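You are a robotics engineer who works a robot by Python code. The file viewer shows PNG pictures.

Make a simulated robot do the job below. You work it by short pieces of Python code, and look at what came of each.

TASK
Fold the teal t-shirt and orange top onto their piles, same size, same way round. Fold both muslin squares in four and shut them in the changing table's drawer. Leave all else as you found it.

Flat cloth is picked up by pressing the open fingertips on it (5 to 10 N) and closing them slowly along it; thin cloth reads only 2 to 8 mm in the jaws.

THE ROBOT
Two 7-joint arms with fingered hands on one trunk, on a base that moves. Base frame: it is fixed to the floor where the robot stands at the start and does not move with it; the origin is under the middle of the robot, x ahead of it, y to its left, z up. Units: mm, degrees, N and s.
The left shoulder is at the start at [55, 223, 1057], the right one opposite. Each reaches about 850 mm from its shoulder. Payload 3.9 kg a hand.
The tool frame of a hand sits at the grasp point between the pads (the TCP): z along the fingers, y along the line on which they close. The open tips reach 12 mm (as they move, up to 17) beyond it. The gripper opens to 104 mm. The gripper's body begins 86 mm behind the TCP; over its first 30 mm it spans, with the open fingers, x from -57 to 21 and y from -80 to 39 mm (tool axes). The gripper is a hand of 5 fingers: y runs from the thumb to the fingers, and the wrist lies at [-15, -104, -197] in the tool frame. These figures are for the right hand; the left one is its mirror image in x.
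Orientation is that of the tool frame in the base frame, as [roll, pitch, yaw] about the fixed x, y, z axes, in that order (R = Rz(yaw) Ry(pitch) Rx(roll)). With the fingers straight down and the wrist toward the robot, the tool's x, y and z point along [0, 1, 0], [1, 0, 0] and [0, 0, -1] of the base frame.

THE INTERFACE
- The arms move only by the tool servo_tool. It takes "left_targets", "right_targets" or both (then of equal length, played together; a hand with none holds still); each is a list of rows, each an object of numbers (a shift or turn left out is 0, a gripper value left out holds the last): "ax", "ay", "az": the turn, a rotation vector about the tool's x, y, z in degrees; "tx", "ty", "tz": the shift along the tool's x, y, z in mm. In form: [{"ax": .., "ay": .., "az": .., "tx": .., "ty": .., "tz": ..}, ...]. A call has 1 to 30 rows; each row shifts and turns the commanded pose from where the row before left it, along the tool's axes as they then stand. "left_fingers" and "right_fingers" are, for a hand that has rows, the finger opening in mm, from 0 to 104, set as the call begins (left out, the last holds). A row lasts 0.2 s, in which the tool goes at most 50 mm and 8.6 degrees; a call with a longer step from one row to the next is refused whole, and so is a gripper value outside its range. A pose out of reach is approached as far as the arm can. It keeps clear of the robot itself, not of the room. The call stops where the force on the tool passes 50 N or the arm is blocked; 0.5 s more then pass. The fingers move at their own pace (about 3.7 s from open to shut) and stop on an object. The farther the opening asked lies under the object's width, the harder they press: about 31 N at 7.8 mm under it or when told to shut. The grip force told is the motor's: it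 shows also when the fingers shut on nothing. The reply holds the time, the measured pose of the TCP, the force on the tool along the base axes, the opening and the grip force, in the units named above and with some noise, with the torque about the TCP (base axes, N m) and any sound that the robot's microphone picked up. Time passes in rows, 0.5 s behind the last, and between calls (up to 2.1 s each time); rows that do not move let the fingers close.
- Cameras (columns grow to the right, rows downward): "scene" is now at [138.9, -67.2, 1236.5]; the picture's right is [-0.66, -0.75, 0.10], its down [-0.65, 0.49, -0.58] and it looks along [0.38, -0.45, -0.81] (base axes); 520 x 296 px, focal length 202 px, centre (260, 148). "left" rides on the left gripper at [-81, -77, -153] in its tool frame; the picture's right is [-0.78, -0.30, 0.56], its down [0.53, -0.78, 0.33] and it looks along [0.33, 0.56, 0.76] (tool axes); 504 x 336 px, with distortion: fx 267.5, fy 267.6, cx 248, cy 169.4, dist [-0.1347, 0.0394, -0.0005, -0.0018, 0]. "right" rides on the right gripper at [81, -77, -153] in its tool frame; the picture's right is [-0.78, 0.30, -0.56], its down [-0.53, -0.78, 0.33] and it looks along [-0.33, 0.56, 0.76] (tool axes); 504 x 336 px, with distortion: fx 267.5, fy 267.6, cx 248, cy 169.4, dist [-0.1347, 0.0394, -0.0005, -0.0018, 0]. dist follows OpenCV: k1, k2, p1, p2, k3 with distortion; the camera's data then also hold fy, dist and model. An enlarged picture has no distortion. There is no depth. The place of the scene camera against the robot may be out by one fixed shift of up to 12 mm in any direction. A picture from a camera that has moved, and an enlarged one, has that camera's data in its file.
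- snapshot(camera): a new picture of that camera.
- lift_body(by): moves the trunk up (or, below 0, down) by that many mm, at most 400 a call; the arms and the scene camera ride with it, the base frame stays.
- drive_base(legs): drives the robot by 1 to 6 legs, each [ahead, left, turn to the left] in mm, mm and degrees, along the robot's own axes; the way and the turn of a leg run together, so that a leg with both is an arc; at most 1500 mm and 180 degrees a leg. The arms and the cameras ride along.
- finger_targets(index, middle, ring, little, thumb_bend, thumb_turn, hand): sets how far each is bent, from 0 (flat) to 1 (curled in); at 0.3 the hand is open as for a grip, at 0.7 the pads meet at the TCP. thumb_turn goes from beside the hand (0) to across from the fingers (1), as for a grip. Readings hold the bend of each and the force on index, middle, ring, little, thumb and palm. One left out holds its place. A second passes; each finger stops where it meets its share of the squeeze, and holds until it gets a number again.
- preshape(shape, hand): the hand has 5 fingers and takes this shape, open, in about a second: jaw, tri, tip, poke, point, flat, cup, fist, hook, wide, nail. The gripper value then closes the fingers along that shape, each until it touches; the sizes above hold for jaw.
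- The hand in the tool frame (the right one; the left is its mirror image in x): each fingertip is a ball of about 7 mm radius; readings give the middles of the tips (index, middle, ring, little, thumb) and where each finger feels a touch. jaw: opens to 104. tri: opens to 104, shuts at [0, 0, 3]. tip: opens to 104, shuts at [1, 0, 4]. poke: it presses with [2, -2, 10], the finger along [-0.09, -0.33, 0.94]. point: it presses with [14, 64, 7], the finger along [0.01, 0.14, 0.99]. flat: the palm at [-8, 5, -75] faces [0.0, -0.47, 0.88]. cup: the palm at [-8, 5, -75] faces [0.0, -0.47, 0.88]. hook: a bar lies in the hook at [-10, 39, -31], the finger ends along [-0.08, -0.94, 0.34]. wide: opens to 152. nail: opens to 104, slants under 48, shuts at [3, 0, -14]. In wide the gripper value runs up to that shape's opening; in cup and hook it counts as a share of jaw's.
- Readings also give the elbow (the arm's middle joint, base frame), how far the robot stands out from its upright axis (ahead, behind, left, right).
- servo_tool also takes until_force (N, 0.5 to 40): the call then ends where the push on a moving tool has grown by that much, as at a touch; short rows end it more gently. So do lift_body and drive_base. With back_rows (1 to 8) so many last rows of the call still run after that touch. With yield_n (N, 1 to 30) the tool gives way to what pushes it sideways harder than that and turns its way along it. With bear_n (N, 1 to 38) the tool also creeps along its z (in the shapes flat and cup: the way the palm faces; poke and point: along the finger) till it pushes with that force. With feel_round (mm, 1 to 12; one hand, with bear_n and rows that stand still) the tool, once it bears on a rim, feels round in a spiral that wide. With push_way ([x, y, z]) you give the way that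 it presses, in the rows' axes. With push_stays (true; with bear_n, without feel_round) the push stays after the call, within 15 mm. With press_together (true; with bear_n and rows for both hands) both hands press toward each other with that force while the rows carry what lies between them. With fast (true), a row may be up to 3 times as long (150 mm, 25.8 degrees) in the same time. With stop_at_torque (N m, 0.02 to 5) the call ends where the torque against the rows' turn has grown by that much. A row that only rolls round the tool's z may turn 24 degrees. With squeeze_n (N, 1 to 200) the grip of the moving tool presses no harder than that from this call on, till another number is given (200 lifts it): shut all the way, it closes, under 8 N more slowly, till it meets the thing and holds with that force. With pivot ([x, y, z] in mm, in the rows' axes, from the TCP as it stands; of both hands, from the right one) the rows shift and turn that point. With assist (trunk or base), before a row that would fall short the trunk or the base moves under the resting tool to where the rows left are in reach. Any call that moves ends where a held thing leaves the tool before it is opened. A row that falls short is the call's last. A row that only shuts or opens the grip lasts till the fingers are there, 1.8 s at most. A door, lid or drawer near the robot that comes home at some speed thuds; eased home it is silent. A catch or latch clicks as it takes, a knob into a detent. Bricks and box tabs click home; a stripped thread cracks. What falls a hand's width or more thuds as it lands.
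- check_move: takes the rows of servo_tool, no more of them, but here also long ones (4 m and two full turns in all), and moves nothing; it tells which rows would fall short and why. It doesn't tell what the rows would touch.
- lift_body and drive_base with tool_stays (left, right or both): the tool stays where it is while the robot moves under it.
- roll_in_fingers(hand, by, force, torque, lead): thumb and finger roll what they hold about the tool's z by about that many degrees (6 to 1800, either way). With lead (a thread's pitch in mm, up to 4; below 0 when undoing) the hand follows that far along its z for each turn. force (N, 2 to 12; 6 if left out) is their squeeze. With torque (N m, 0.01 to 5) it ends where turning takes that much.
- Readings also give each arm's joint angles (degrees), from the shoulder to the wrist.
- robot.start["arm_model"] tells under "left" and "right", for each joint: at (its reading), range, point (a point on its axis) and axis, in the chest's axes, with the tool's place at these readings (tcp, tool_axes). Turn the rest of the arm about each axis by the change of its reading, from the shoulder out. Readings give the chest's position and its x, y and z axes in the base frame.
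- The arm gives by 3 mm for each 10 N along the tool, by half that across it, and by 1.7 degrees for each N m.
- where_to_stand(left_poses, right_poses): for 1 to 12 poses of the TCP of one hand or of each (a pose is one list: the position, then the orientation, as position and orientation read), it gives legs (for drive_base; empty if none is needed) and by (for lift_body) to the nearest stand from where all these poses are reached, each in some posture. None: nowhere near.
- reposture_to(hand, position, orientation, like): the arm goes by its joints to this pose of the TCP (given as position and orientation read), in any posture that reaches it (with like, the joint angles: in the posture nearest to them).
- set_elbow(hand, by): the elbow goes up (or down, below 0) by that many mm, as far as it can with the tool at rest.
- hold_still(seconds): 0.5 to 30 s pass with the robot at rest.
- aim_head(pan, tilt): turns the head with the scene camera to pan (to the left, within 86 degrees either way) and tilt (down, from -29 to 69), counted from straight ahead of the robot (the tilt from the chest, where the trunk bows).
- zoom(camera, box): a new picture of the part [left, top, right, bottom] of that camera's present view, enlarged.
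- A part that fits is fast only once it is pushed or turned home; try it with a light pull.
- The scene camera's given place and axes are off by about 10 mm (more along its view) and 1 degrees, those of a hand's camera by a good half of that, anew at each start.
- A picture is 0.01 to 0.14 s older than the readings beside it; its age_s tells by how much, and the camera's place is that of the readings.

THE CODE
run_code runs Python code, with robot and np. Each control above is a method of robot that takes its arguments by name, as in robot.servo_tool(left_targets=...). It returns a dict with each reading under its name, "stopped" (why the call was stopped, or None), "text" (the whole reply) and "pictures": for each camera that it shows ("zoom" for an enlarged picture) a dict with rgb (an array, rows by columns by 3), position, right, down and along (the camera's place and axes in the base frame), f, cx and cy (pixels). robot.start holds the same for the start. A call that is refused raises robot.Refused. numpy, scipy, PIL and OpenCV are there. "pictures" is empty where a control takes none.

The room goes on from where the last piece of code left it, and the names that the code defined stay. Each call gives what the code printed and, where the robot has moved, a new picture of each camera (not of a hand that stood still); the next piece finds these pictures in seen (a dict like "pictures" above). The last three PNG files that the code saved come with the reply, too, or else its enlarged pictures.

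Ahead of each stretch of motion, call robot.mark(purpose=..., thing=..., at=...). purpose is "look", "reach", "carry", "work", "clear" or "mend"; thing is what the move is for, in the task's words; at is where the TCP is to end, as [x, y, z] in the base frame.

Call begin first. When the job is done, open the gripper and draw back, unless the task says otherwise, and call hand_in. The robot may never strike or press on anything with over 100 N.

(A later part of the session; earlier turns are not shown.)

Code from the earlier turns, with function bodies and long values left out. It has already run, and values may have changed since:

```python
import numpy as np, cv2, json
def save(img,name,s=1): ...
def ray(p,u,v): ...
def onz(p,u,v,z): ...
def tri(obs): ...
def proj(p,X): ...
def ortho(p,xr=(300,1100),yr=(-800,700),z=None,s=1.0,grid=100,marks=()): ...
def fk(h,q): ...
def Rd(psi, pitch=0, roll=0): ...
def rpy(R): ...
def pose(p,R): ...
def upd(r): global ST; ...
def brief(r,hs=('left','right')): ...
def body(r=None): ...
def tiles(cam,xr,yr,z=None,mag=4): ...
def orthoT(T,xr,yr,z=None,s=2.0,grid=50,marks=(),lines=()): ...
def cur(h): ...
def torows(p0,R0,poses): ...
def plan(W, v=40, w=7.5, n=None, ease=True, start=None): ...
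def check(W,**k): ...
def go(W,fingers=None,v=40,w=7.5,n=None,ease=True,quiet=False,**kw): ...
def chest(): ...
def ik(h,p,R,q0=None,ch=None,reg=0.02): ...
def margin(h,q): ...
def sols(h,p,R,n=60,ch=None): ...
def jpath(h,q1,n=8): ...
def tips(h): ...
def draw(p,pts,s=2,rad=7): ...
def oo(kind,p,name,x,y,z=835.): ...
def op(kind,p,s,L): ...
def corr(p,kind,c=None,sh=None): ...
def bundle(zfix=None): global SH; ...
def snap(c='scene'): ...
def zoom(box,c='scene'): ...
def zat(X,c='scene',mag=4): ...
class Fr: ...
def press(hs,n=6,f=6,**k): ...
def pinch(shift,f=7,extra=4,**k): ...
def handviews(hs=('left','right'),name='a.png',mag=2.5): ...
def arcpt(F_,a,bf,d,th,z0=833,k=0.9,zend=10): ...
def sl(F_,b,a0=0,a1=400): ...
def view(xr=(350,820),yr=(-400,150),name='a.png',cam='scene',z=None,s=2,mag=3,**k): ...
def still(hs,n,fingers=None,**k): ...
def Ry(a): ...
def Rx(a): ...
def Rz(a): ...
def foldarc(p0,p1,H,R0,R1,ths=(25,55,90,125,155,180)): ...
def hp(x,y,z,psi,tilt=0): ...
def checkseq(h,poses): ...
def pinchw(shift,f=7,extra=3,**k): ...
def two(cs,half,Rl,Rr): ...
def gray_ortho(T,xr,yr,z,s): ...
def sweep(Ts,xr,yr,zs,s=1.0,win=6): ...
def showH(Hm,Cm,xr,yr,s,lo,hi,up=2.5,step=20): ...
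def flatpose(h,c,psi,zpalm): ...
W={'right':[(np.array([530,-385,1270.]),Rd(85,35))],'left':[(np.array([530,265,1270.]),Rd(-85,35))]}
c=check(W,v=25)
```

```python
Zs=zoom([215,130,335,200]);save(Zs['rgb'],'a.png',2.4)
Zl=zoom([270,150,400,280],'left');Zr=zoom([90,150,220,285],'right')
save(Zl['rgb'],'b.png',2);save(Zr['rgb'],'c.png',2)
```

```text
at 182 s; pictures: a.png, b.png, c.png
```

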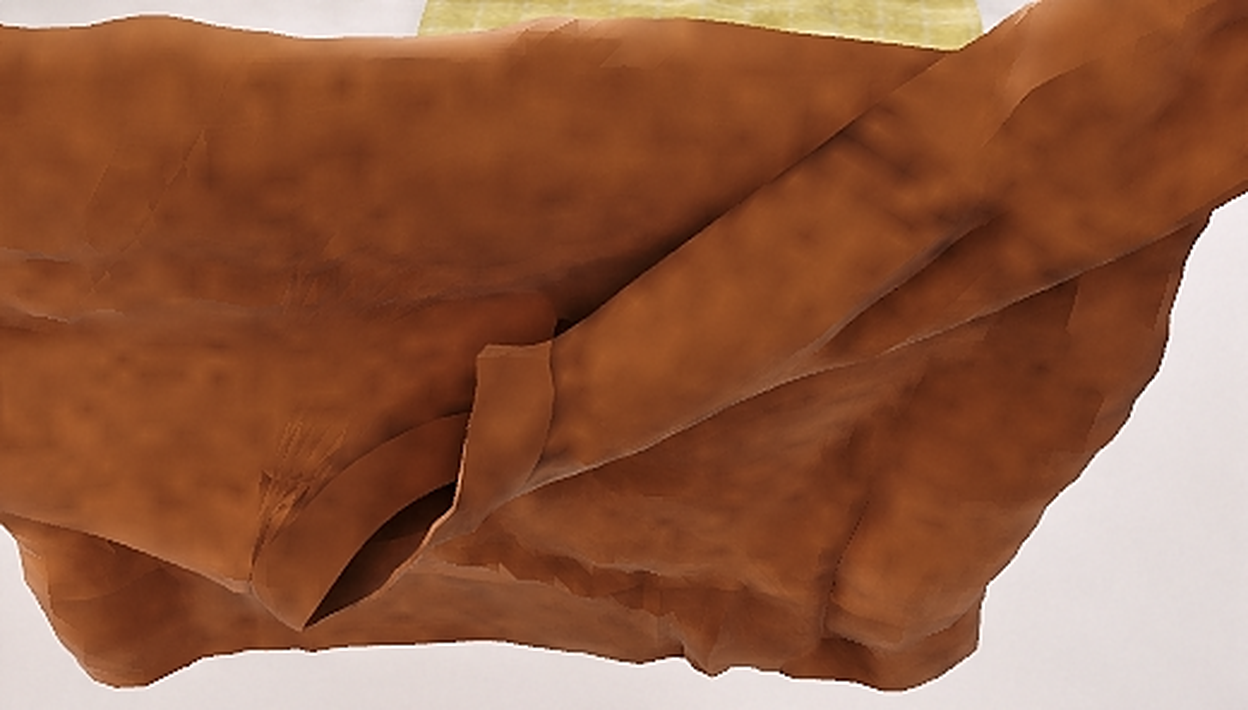

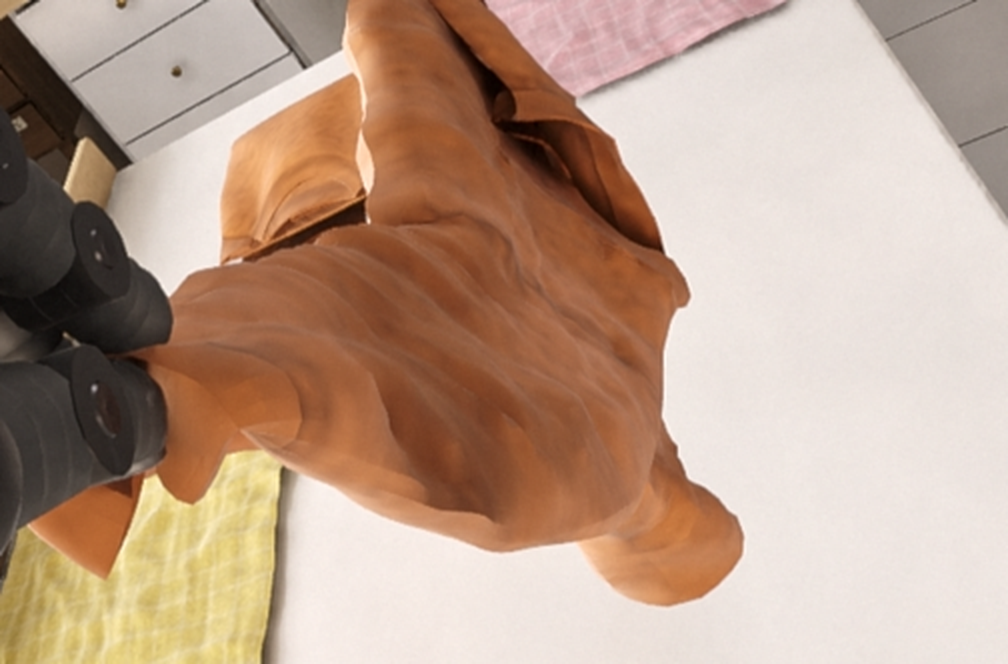

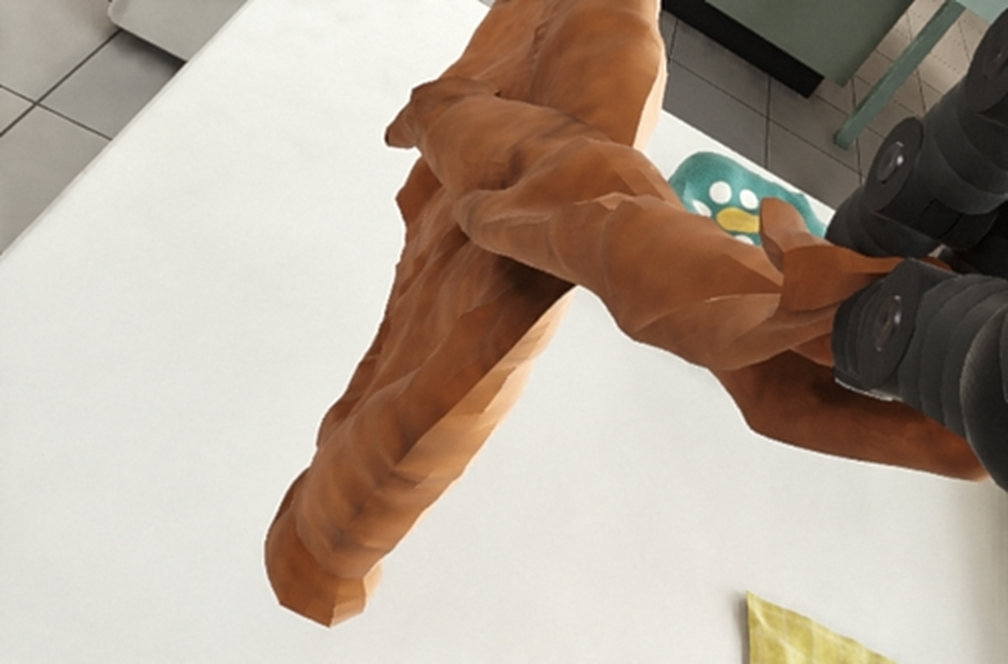

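```python
print('hemR',tri([(Zs,900/2.4,688/2.4),(Zr,330/2,625/2)]),'hemL',tri([(Zs,125/2.4,686/2.4),(Zl,690/2,600/2)]))
print('collar tip',tri([(Zs,303/2.4,628/2.4),(Zr,388/2,143/2),(Zl,688/2,305/2)]))
s=snap()
print('armpitL',tri([(s,193,131),(Zl,370/2,224/2)]), onz(s,193,131,1140),onz(s,322,133,1140))
```

```text
hemR (array([ 553.9, -178. ,  894.7]), [8.2, 8.2]) hemL (array([544.7,  42.5, 910.4]), [7.4, 7.4])
collar tip (array([494.9, -14.4, 998.5]), [1.1, 1.6, 1.2])
armpitL (array([ 543. ,   82.4, 1152.9]), [1.2, 1.2]) [ 557.33766576   89.20979166 1140.        ] [ 547.38715671 -189.80458616 1140.        ]
at 182 s; pictures: none, as the robot has not moved
```

```python
robot.mark(purpose="work",thing="orange top, lay it out face down",at=[625,-400,880])
yc=-62
def sym(x,hw,z,pitch,psi=88,yc=yc): return {'left':(np.array([x,yc+hw,z],float),Rd(-psi,pitch)),'right':(np.array([x,yc-hw,z],float),Rd(psi,pitch))}
def seq(L): return {h:[a[h] for a in L] for h in L[0]}
W=seq([sym(430,338,1240,35),sym(355,343,1160,32),sym(350,344,1065,28),sym(450,344,1030,24),sym(550,344,960,18),sym(628,344,885,12)])
c=check(W,v=30)
if 'every row' in c['text']:
    r=go(W,v=30)
    r=upd(robot.aim_head(pan=0,tilt=54))
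    view(xr=(330,820),yr=(-440,320),z=830,s=1.8,mag=3)
```

```text
26 rows: every row is in reach
left fingertips at the last pose, as now bent (base frame): [[621.0, 275.0, 881.0], [638.0, 277.0, 881.0], [656.0, 282.0, 885.0], [671.0, 283.0, 897.0], [626.0, 288.0, 880.0]]
right fingertips at the last pose, as now bent (base frame): [[623.0, -398.0, 882.0], [640.0, -401.0, 882.0], [657.0, -406.0, 885.0], [671.0, -407.0, 898.0], [629.0, -411.0, 881.0]]
t=188.9 stop=None
 l p=[628.5, 281.2, 885.1] o=[167.9, -0.2, 1.8] F=[-0.6, -1.2, -0.1] open=0.0 gf=31.2 q=[72, 47, -87, 46, 139, -79, -103] el=[347.0, 397.0, 1144.0]
 r p=[630.5, -405.0, 885.6] o=[168.1, 0.5, 178.1] F=[0.1, -0.4, 0.1] open=0.0 gf=30.7 q=[72, 46, -85, 41, 138, -82, -105] el=[350.0, -499.0, 1142.0]
 left joints allow a turn about the tool's z of: [20.0, -60.0]
 right joints allow a turn about the tool's z of: [60.0, -20.0]
at 190 s; pictures: scene, right, left, a.png
```

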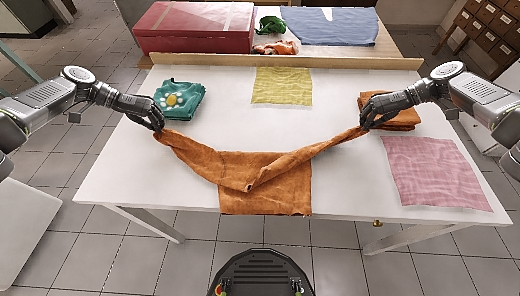

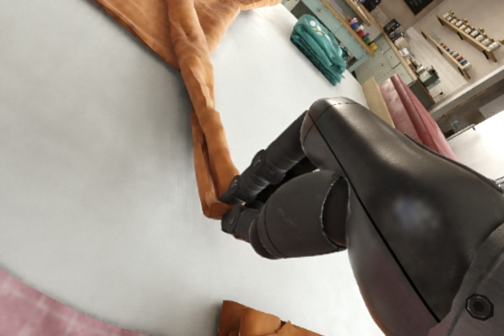

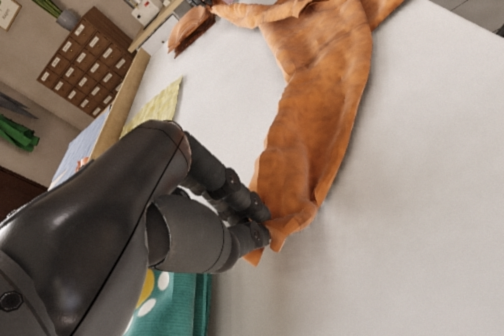

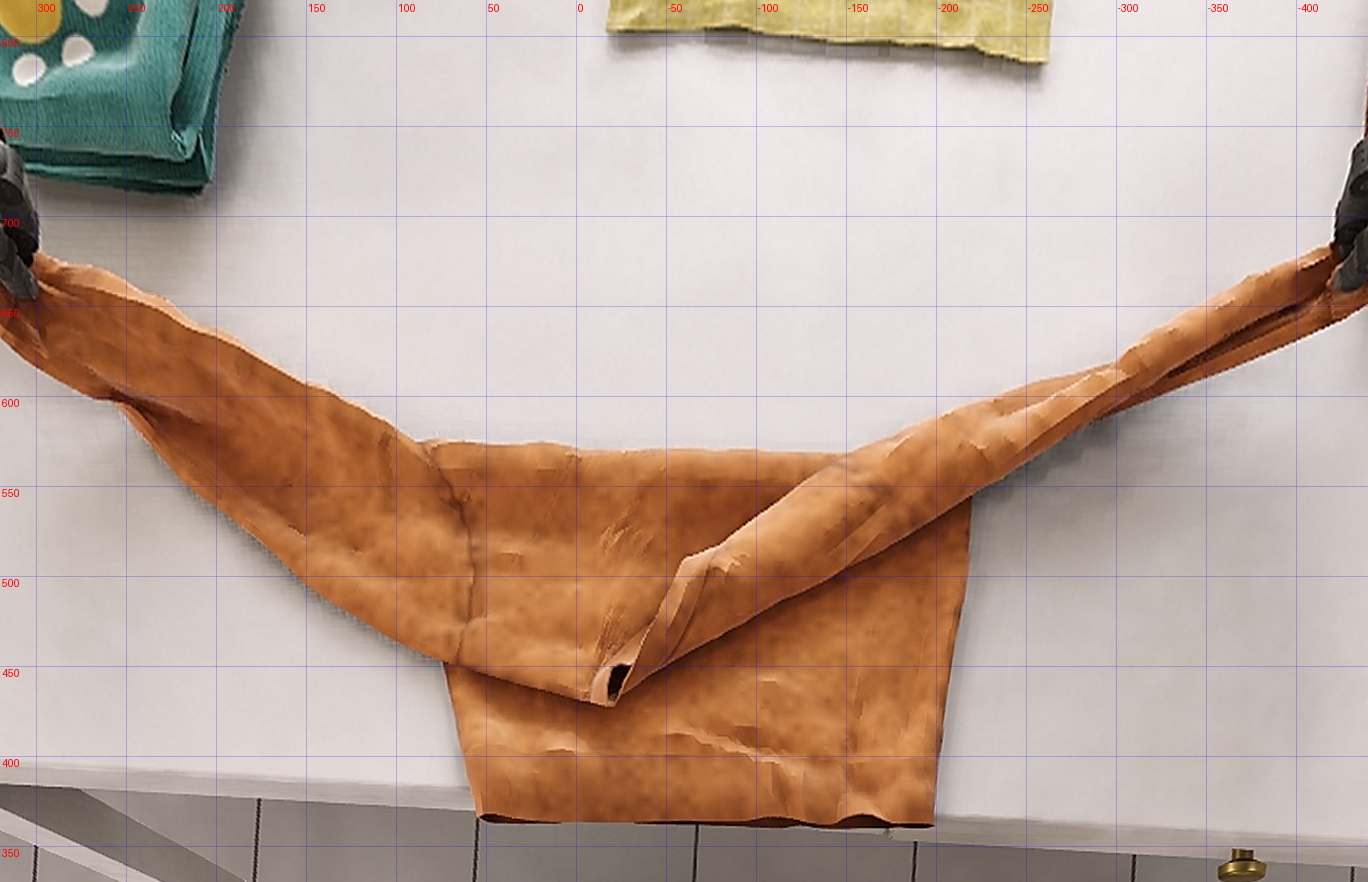

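```python
W=seq([sym(600,340,862,5),sym(570,336,845,0)])
r=go(W,v=20,quiet=True)
robot.mark(purpose="clear",thing="orange top, cuffs",at=[540,-300,915])
r=still(['left','right'],6,{'left':32,'right':32})
robot.mark(purpose="reach",thing="orange top, shoulders",at=[530,-230,915])
W={'left':[hp(570,275,885,-88),hp(520,215,915,-75),hp(480,150,915,-62)],'right':[hp(570,-399,885,88),hp(550,-330,915,72),hp(530,-250,915,55)]}
c=check(W)
if 'every row' in c['text']: r=go(W)
view(xr=(330,720),yr=(-440,320),z=830,s=1.8,mag=3)
save(np.hstack([view((380,660),(-260,140),None,c_,z=835,s=1.8,mag=2) for c_ in ('left','right')]),'b.png')
```

```text
7 rows: every row is in reach
left fingertips at the last pose, as now bent (base frame): [[485.0, 127.0, 911.0], [500.0, 135.0, 911.0], [514.0, 142.0, 915.0], [529.0, 148.0, 927.0], [469.0, 171.0, 912.0]]
right fingertips at the last pose, as now bent (base frame): [[538.0, -228.0, 910.0], [552.0, -238.0, 910.0], [566.0, -246.0, 914.0], [580.0, -255.0, 926.0], [516.0, -270.0, 911.0]]
t=196.2 stop=None
 l p=[479.8, 149.9, 915.0] o=[180.0, 0.0, 27.9] F=[0.2, -0.1, 0.0] open=33.2 gf=0.0 q=[83, 70, -102, 121, 86, -38, -14] el=[254.0, 470.0, 1197.0]
 r p=[530.4, -250.4, 914.0] o=[180.0, 0.1, 144.8] F=[0.1, -0.5, 0.3] open=31.7 gf=0.1 q=[87, 63, -106, 113, 84, -36, -5] el=[288.0, -559.0, 1203.0]
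 left joints allow a turn about the tool's z of: [180.0, -150.0]
 right joints allow a turn about the tool's z of: [150.0, -180.0]
at 196 s; pictures: scene, right, left, a.png, b.png
```

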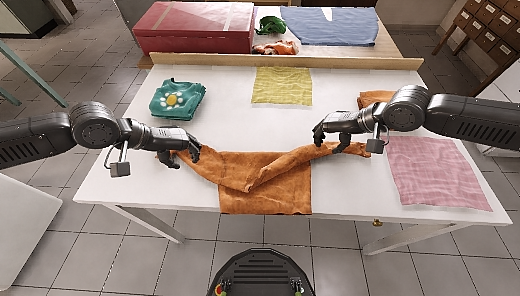

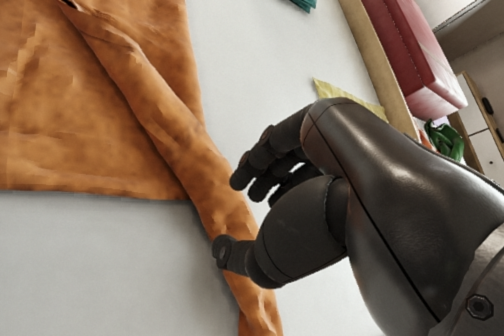

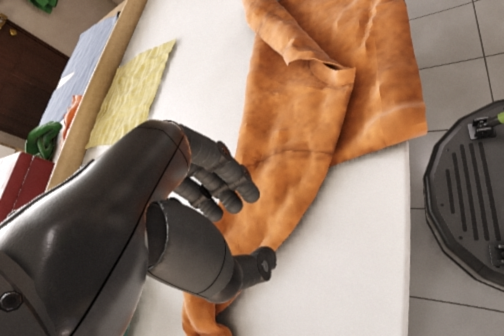

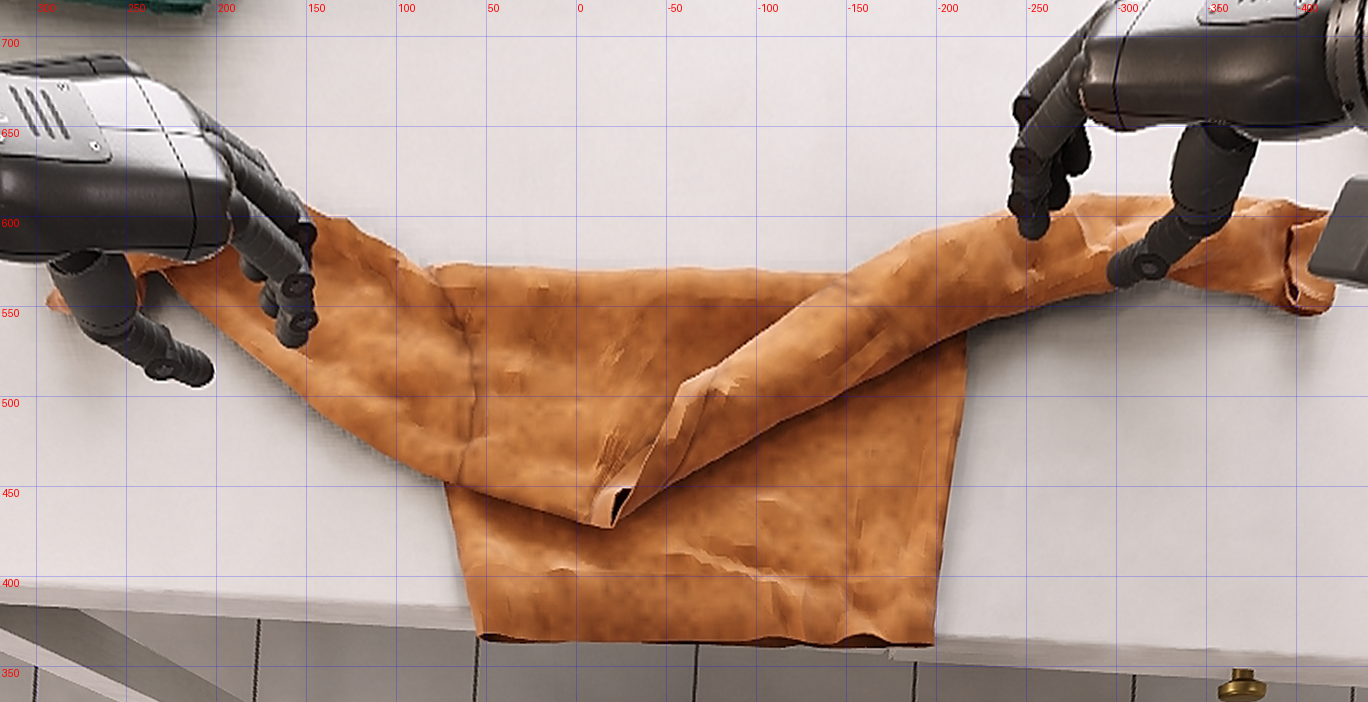

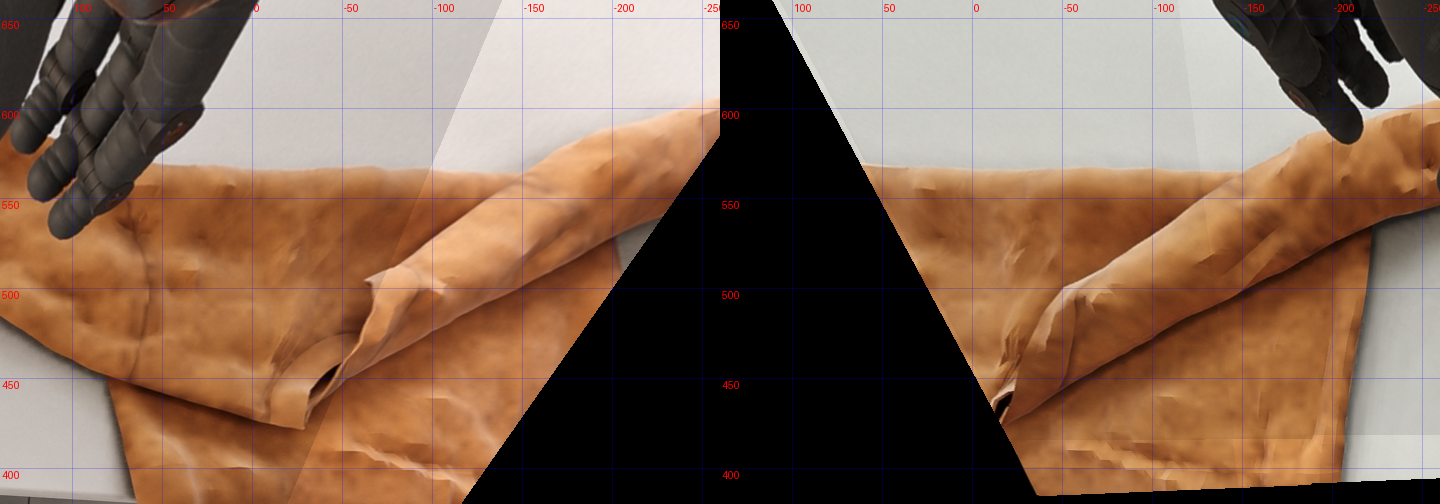

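```python
xr,yr=(400,640),(-280,20)
Ts=[tiles('scene',xr,yr,840,4),tiles('left',xr,yr,840,3),tiles('right',xr,yr,840,2)]
Hm,Cm=sweep(Ts,xr,yr,np.arange(820,875,1.5),win=5)
save(np.hstack([showH(Hm,Cm,xr,yr,1,820,870,step=14),orthoT(Ts[0],xr,yr,842,2.5)]),'a.png')
```

```text
at 196 s; pictures: a.png
```

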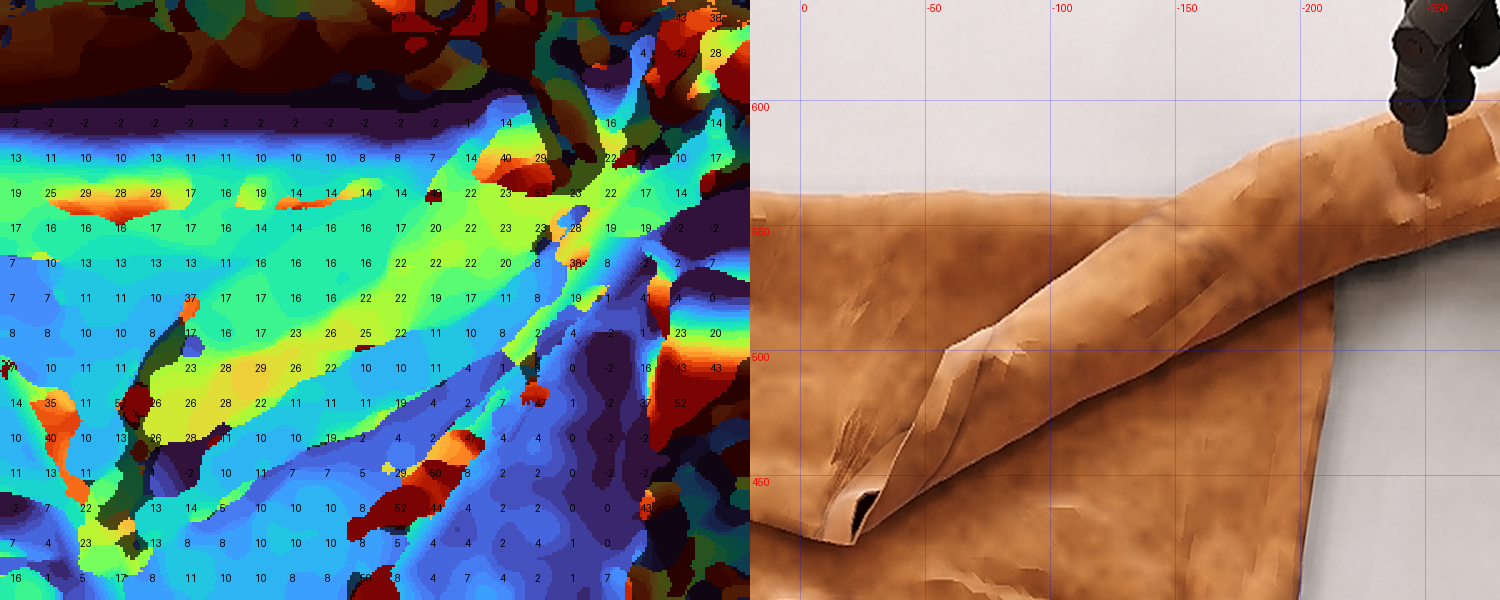

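```python
robot.mark(purpose="reach",thing="orange top, shoulders",at=[530,-134,843])
W={'left':[hp(481,112,875,-32),hp(481,106,838,-28)],'right':[hp(530,-145,885,38),hp(531,-134,843,35)]}
c=check(W)
if 'every row' in c['text']:
    r=go(W,fingers={'left':29,'right':37},v=30)
    r=press(['left'],n=4)
    handviews(name='a.png',mag=2)
    r=pinchw({'left':[0,0]},extra=2)
    r=still(['right'],1,{'right':0});r=still(['right'],3);brief(r,['right'])
    handviews(name='b.png',mag=2)
    robot.mark(purpose="work",thing="orange top, turn the shoulders out",at=[600,-160,930])
    W={'left':[hp(500,106,885,-28),hp(560,104,925,-25)],'right':[hp(540,-140,890,33),hp(585,-158,930,28)]}
    r=go(W,v=22)
    save(zat([540,-50,880],mag=2.5)['rgb'],'c.png',2)
```

```text
7 rows: every row is in reach
left fingertips at the last pose, as now bent (base frame): [[498.0, 90.0, 833.0], [506.0, 106.0, 833.0], [514.0, 120.0, 837.0], [523.0, 132.0, 849.0], [460.0, 118.0, 834.0]]
right fingertips at the last pose, as now bent (base frame): [[546.0, -116.0, 838.0], [556.0, -130.0, 839.0], [566.0, -143.0, 843.0], [576.0, -155.0, 855.0], [511.0, -148.0, 840.0]]
t=198.1 stop=None
 l p=[480.8, 106.4, 837.0] o=[-179.7, -0.2, 62.0] F=[-0.1, 0.0, 0.0] open=29.7 gf=0.0 q=[64, 58, -99, 125, 27, -51, 61] el=[293.0, 436.0, 1131.0]
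 r p=[530.5, -134.6, 842.6] o=[-179.8, 0.3, 125.0] F=[0.0, -0.7, 0.3] open=36.5 gf=0.1 q=[72, 42, -101, 113, 36, -49, 56] el=[362.0, -481.0, 1130.0]
 left joints allow a turn about the tool's z of: [30.0, -120.0]
 right joints allow a turn about the tool's z of: [130.0, -30.0]
t=199.5 stop=None
 l p=[482.3, 106.6, 833.1] o=[179.8, -0.2, 61.9] F=[-0.6, 0.9, 6.9] open=28.6 gf=0.1 q=[64, 58, -98, 124, 26, -50, 61] el=[292.0, 436.0, 1128.0]
 left_mean force: [-0.18, 0.23, 3.61]
 right_mean force: [0.1, -0.72, 0.31]
 left joints allow a turn about the tool's z of: [30.0, -120.0]
   left [0.1, 0.0, 0.1, 0.1, 0.1, 0.0] [[-6.3, 19.6, 3.7], [11.5, 21.4, 4.2], [27.2, 23.2, -0.9], [42.4, 24.9, -12.2], [0.4, -23.6, 3.3]]
t=203.0 stop=None
 l p=[482.0, 106.6, 833.5] o=[180.0, -0.2, 61.9] F=[0.9, 0.3, 5.5] open=0.0 gf=31.2 q=[64, 58, -98, 124, 26, -50, 61] el=[292.0, 436.0, 1128.0]
 left_mean force: [0.46, 0.61, 7.08]
 right_mean force: [0.09, -0.66, 0.31]
 left joints allow a turn about the tool's z of: [30.0, -120.0]
   left [0.0, 0.0, 0.1, 0.0, 0.1, 0.0] [[-6.6, 5.0, 4.9], [9.2, 0.8, 4.1], [27.2, -0.4, 0.1], [42.4, 2.1, -11.6], [-1.4, -8.0, 4.5]]
t=205.9 stop=None
 r p=[530.3, -134.8, 843.1] o=[-179.9, 0.3, 125.1] F=[0.2, -0.4, 0.7] open=0.0 gf=31.5 q=[72, 42, -101, 113, 36, -49, 56] el=[362.0, -481.0, 1131.0]
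 left_mean force: [0.8, 0.19, 6.08]
 right_mean force: [0.05, -0.32, 0.57]
 right joints allow a turn about the tool's z of: [130.0, -30.0]
t=208.6 stop=None
 l p=[558.9, 103.5, 921.5] o=[-179.6, 0.0, 65.1] F=[-0.1, -0.4, -0.3] open=0.0 gf=31.3 q=[78, 54, -93, 118, 49, -55, 51] el=[327.0, 422.0, 1171.0]
 r p=[585.5, -158.3, 929.6] o=[-179.8, -0.2, 117.7] F=[0.1, -0.3, -0.2] open=0.0 gf=31.0 q=[82, 44, -96, 110, 52, -54, 51] el=[368.0, -489.0, 1180.0]
 left joints allow a turn about the tool's z of: [200.0, -130.0]
 right joints allow a turn about the tool's z of: [140.0, -190.0]
at 209 s; pictures: scene, right, left, a.png, b.png, c.png
```

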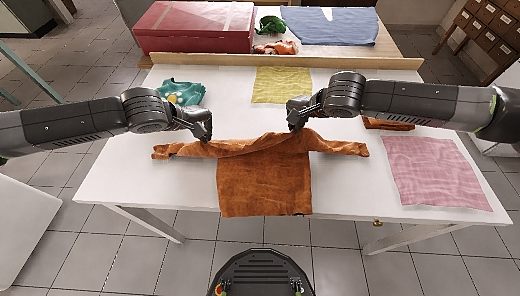

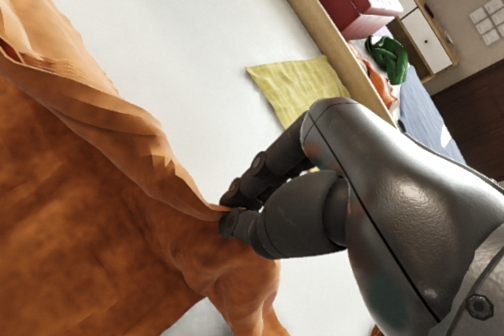

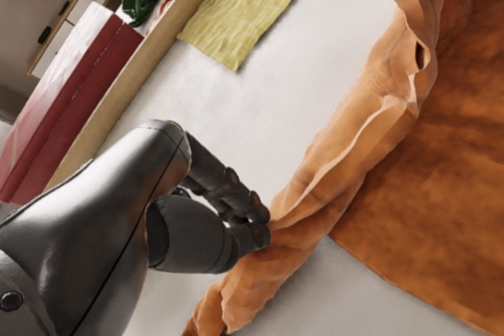

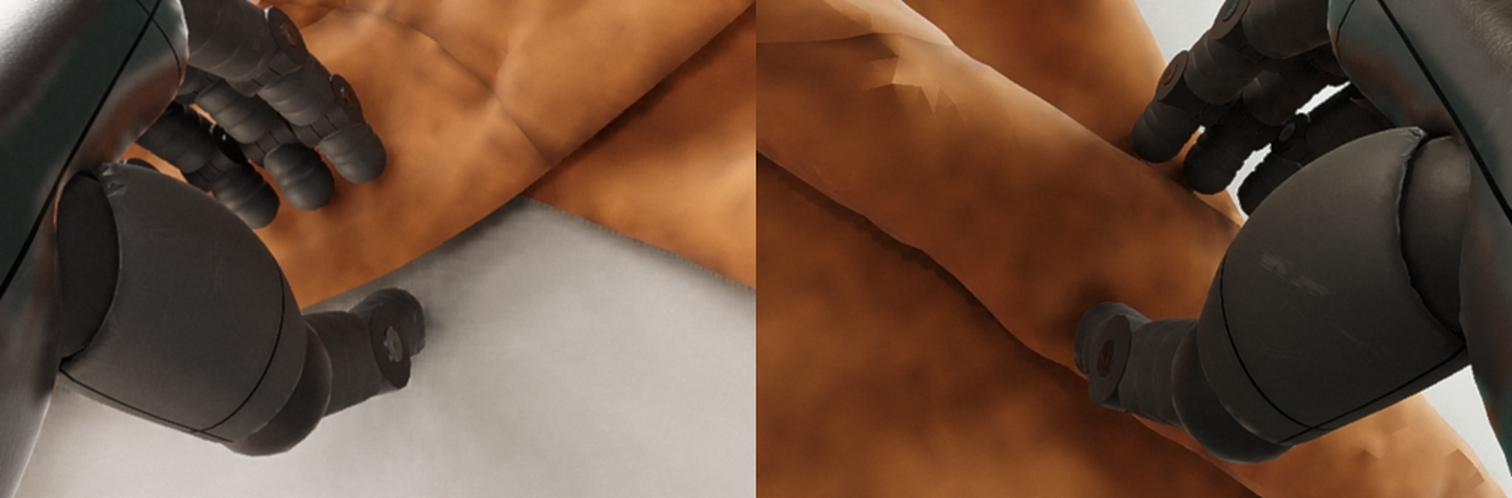

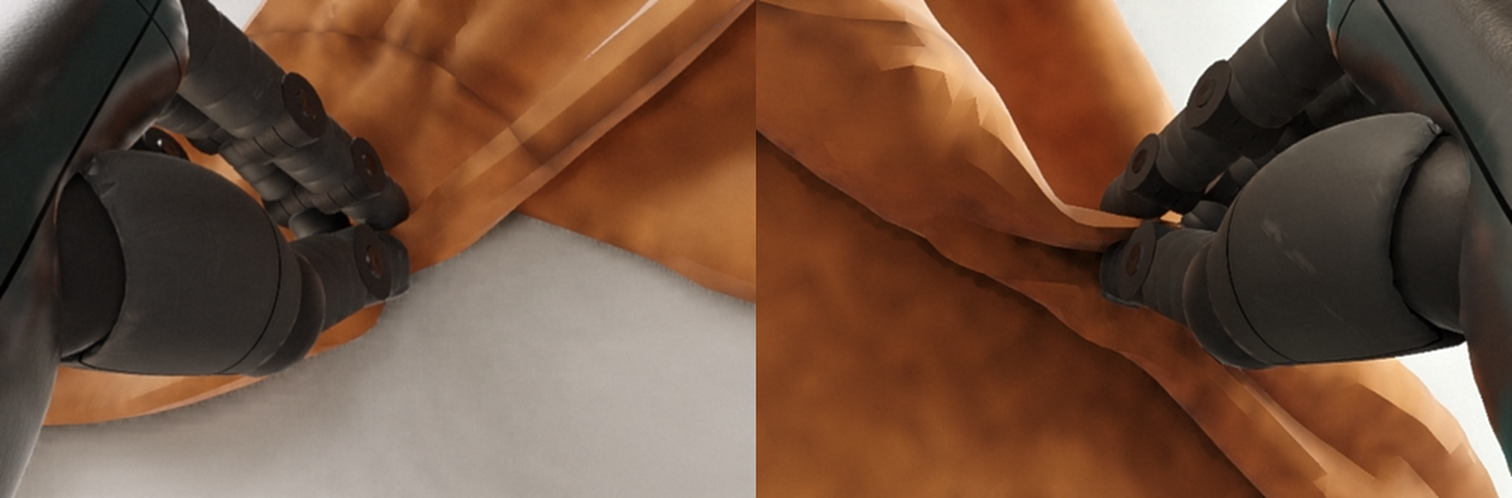

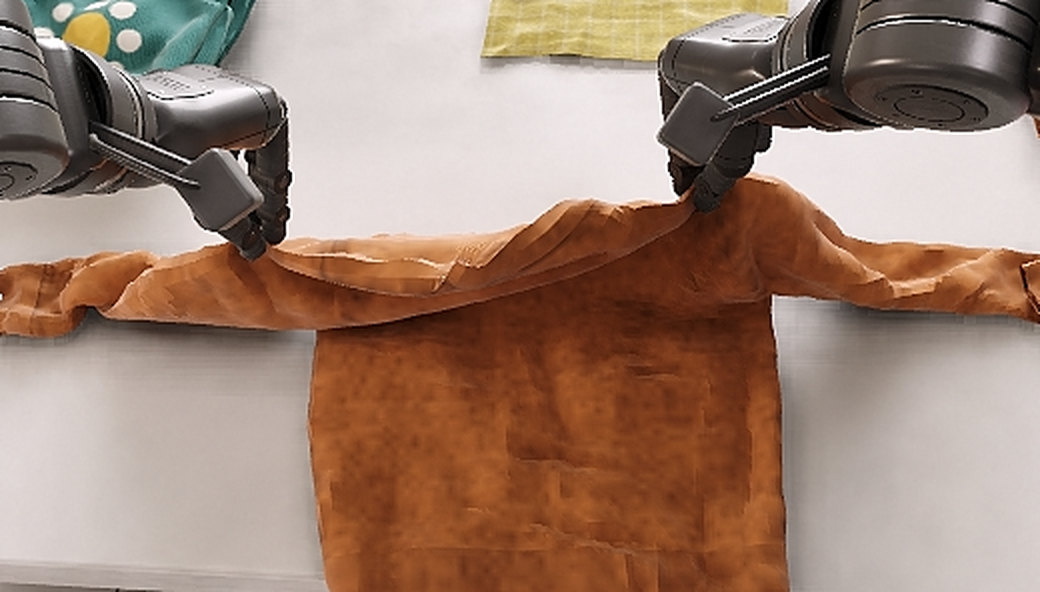

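```python
robot.mark(purpose="work",thing="orange top, lay the shoulders flat",at=[705,-175,848])
W={'left':[hp(625,106,915,-25),hp(675,110,878,-25,-10),hp(695,112,848,-25,-15)],'right':[hp(645,-168,918,25),hp(692,-174,878,22,-10),hp(712,-176,848,22,-15)]}
c=check(W,v=22)
if 'every row' in c['text']:
    r=go(W,v=22)
    view(xr=(330,820),yr=(-440,320),z=830,s=1.8,mag=3)
    handviews(name='b.png',mag=1)
```

```text
9 rows: every row is in reach
left fingertips at the last pose, as now bent (base frame): [[696.0, 104.0, 843.0], [699.0, 120.0, 843.0], [706.0, 137.0, 846.0], [718.0, 151.0, 855.0], [687.0, 115.0, 847.0]]
right fingertips at the last pose, as now bent (base frame): [[712.0, -167.0, 843.0], [717.0, -181.0, 842.0], [722.0, -200.0, 845.0], [732.0, -215.0, 856.0], [703.0, -178.0, 847.0]]
t=211.0 stop=None
 l p=[695.6, 111.8, 847.3] o=[-166.6, 6.5, 65.8] F=[-0.6, -1.4, -0.5] open=0.0 gf=31.2 q=[75, 30, -92, 63, 85, -51, 10] el=[405.0, 318.0, 1140.0]
 r p=[713.2, -174.9, 847.4] o=[-166.4, -5.6, 111.6] F=[-0.4, 0.8, 0.4] open=0.0 gf=30.9 q=[77, 22, -94, 57, 84, -51, 15] el=[423.0, -382.0, 1142.0]
 left joints allow a turn about the tool's z of: [40.0, -100.0]
 right joints allow a turn about the tool's z of: [80.0, -40.0]
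at 212 s; pictures: scene, right, left, a.png, b.png
```

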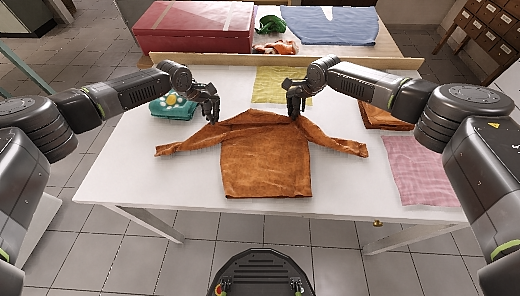

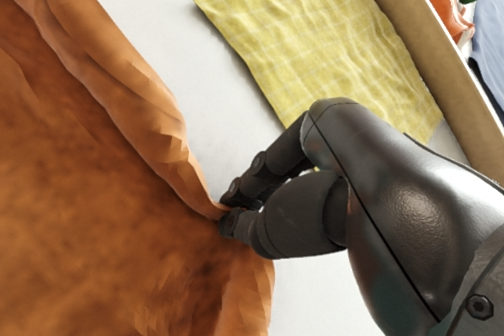

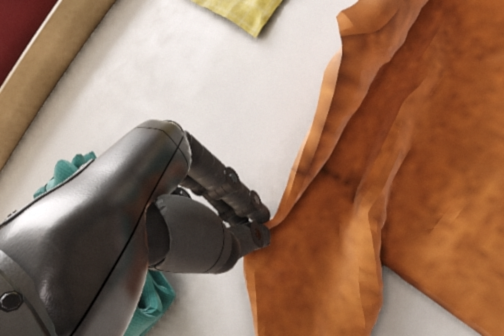

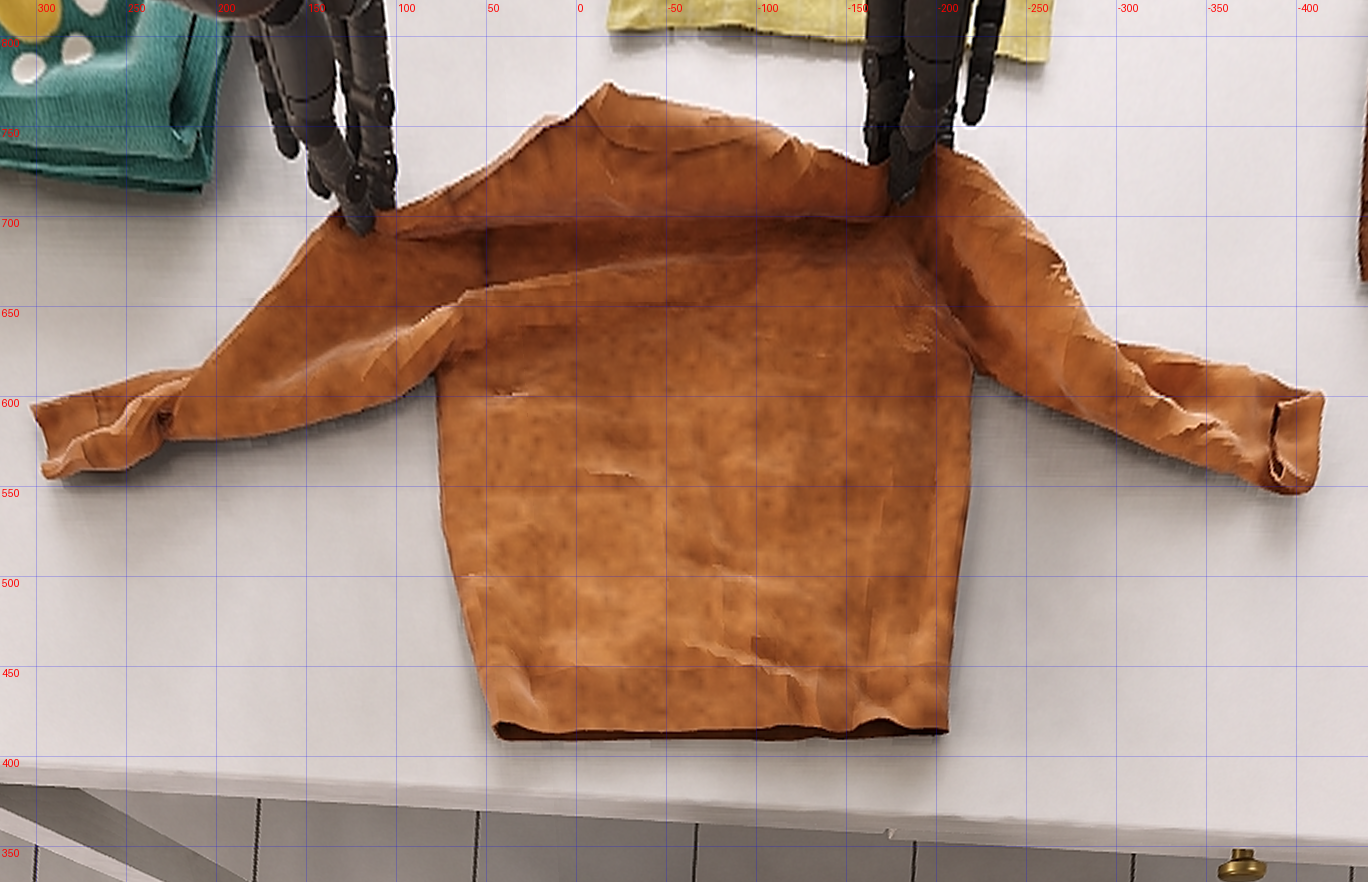

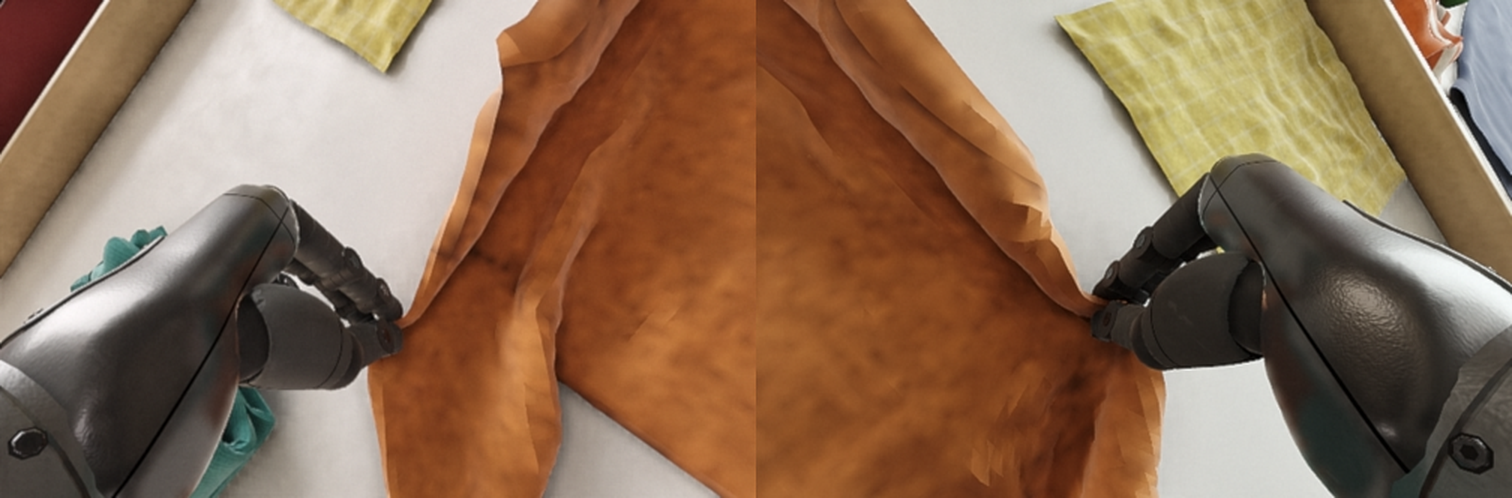

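```python
robot.mark(purpose="clear",thing="orange top, shoulders",at=[690,-270,925])
r=still(['left','right'],5,{'left':30,'right':30})
W={'left':[hp(722,108,853,-25,-8),hp(725,112,890,-28,0),hp(660,175,935,-55,0)],'right':[hp(738,-174,853,22,-8),hp(741,-180,890,26,0),hp(680,-280,935,55,0)]}
c=check(W,v=25)
if 'every row' in c['text']:
    r=go(W,v=25)
    xr,yr=(380,820),(-440,320)
    Ts=[tiles('scene',xr,yr,835,3),tiles('left',xr,yr,835,2),tiles('right',xr,yr,835,2)]
    save(orthoT(Ts[0],xr,yr,830,1.8),'a.png')
    xr,yr=(560,820),(-280,140)
    Hm,Cm=sweep(Ts,xr,yr,np.arange(820,875,1.5),win=5)
    save(showH(Hm,Cm,xr,yr,1,820,870,step=14),'b.png')
    save(np.hstack([zat([700,-60,835],c_,1.5)['rgb'] for c_ in ('left','right')]),'c.png',1.5)
```

```text
10 rows: every row is in reach
left fingertips at the last pose, as now bent (base frame): [[668.0, 154.0, 932.0], [682.0, 163.0, 932.0], [696.0, 172.0, 936.0], [709.0, 180.0, 948.0], [647.0, 194.0, 933.0]]
right fingertips at the last pose, as now bent (base frame): [[688.0, -258.0, 931.0], [702.0, -267.0, 931.0], [715.0, -277.0, 934.0], [729.0, -285.0, 947.0], [667.0, -299.0, 932.0]]
t=217.2 stop=None
 l p=[659.6, 174.3, 936.0] o=[-179.9, -0.1, 34.9] F=[0.5, -0.1, 0.3] open=30.8 gf=0.1 q=[77, 50, -84, 81, 100, -51, -31] el=[343.0, 407.0, 1167.0]
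 r p=[679.8, -280.1, 935.3] o=[-179.9, 0.0, 144.7] F=[0.6, -0.4, 0.3] open=32.1 gf=0.1 q=[77, 46, -83, 75, 102, -52, -34] el=[356.0, -499.0, 1166.0]
 left joints allow a turn about the tool's z of: [80.0, -200.0]
 right joints allow a turn about the tool's z of: [190.0, -60.0]
at 217 s; pictures: scene, right, left, a.png, b.png, c.png
```

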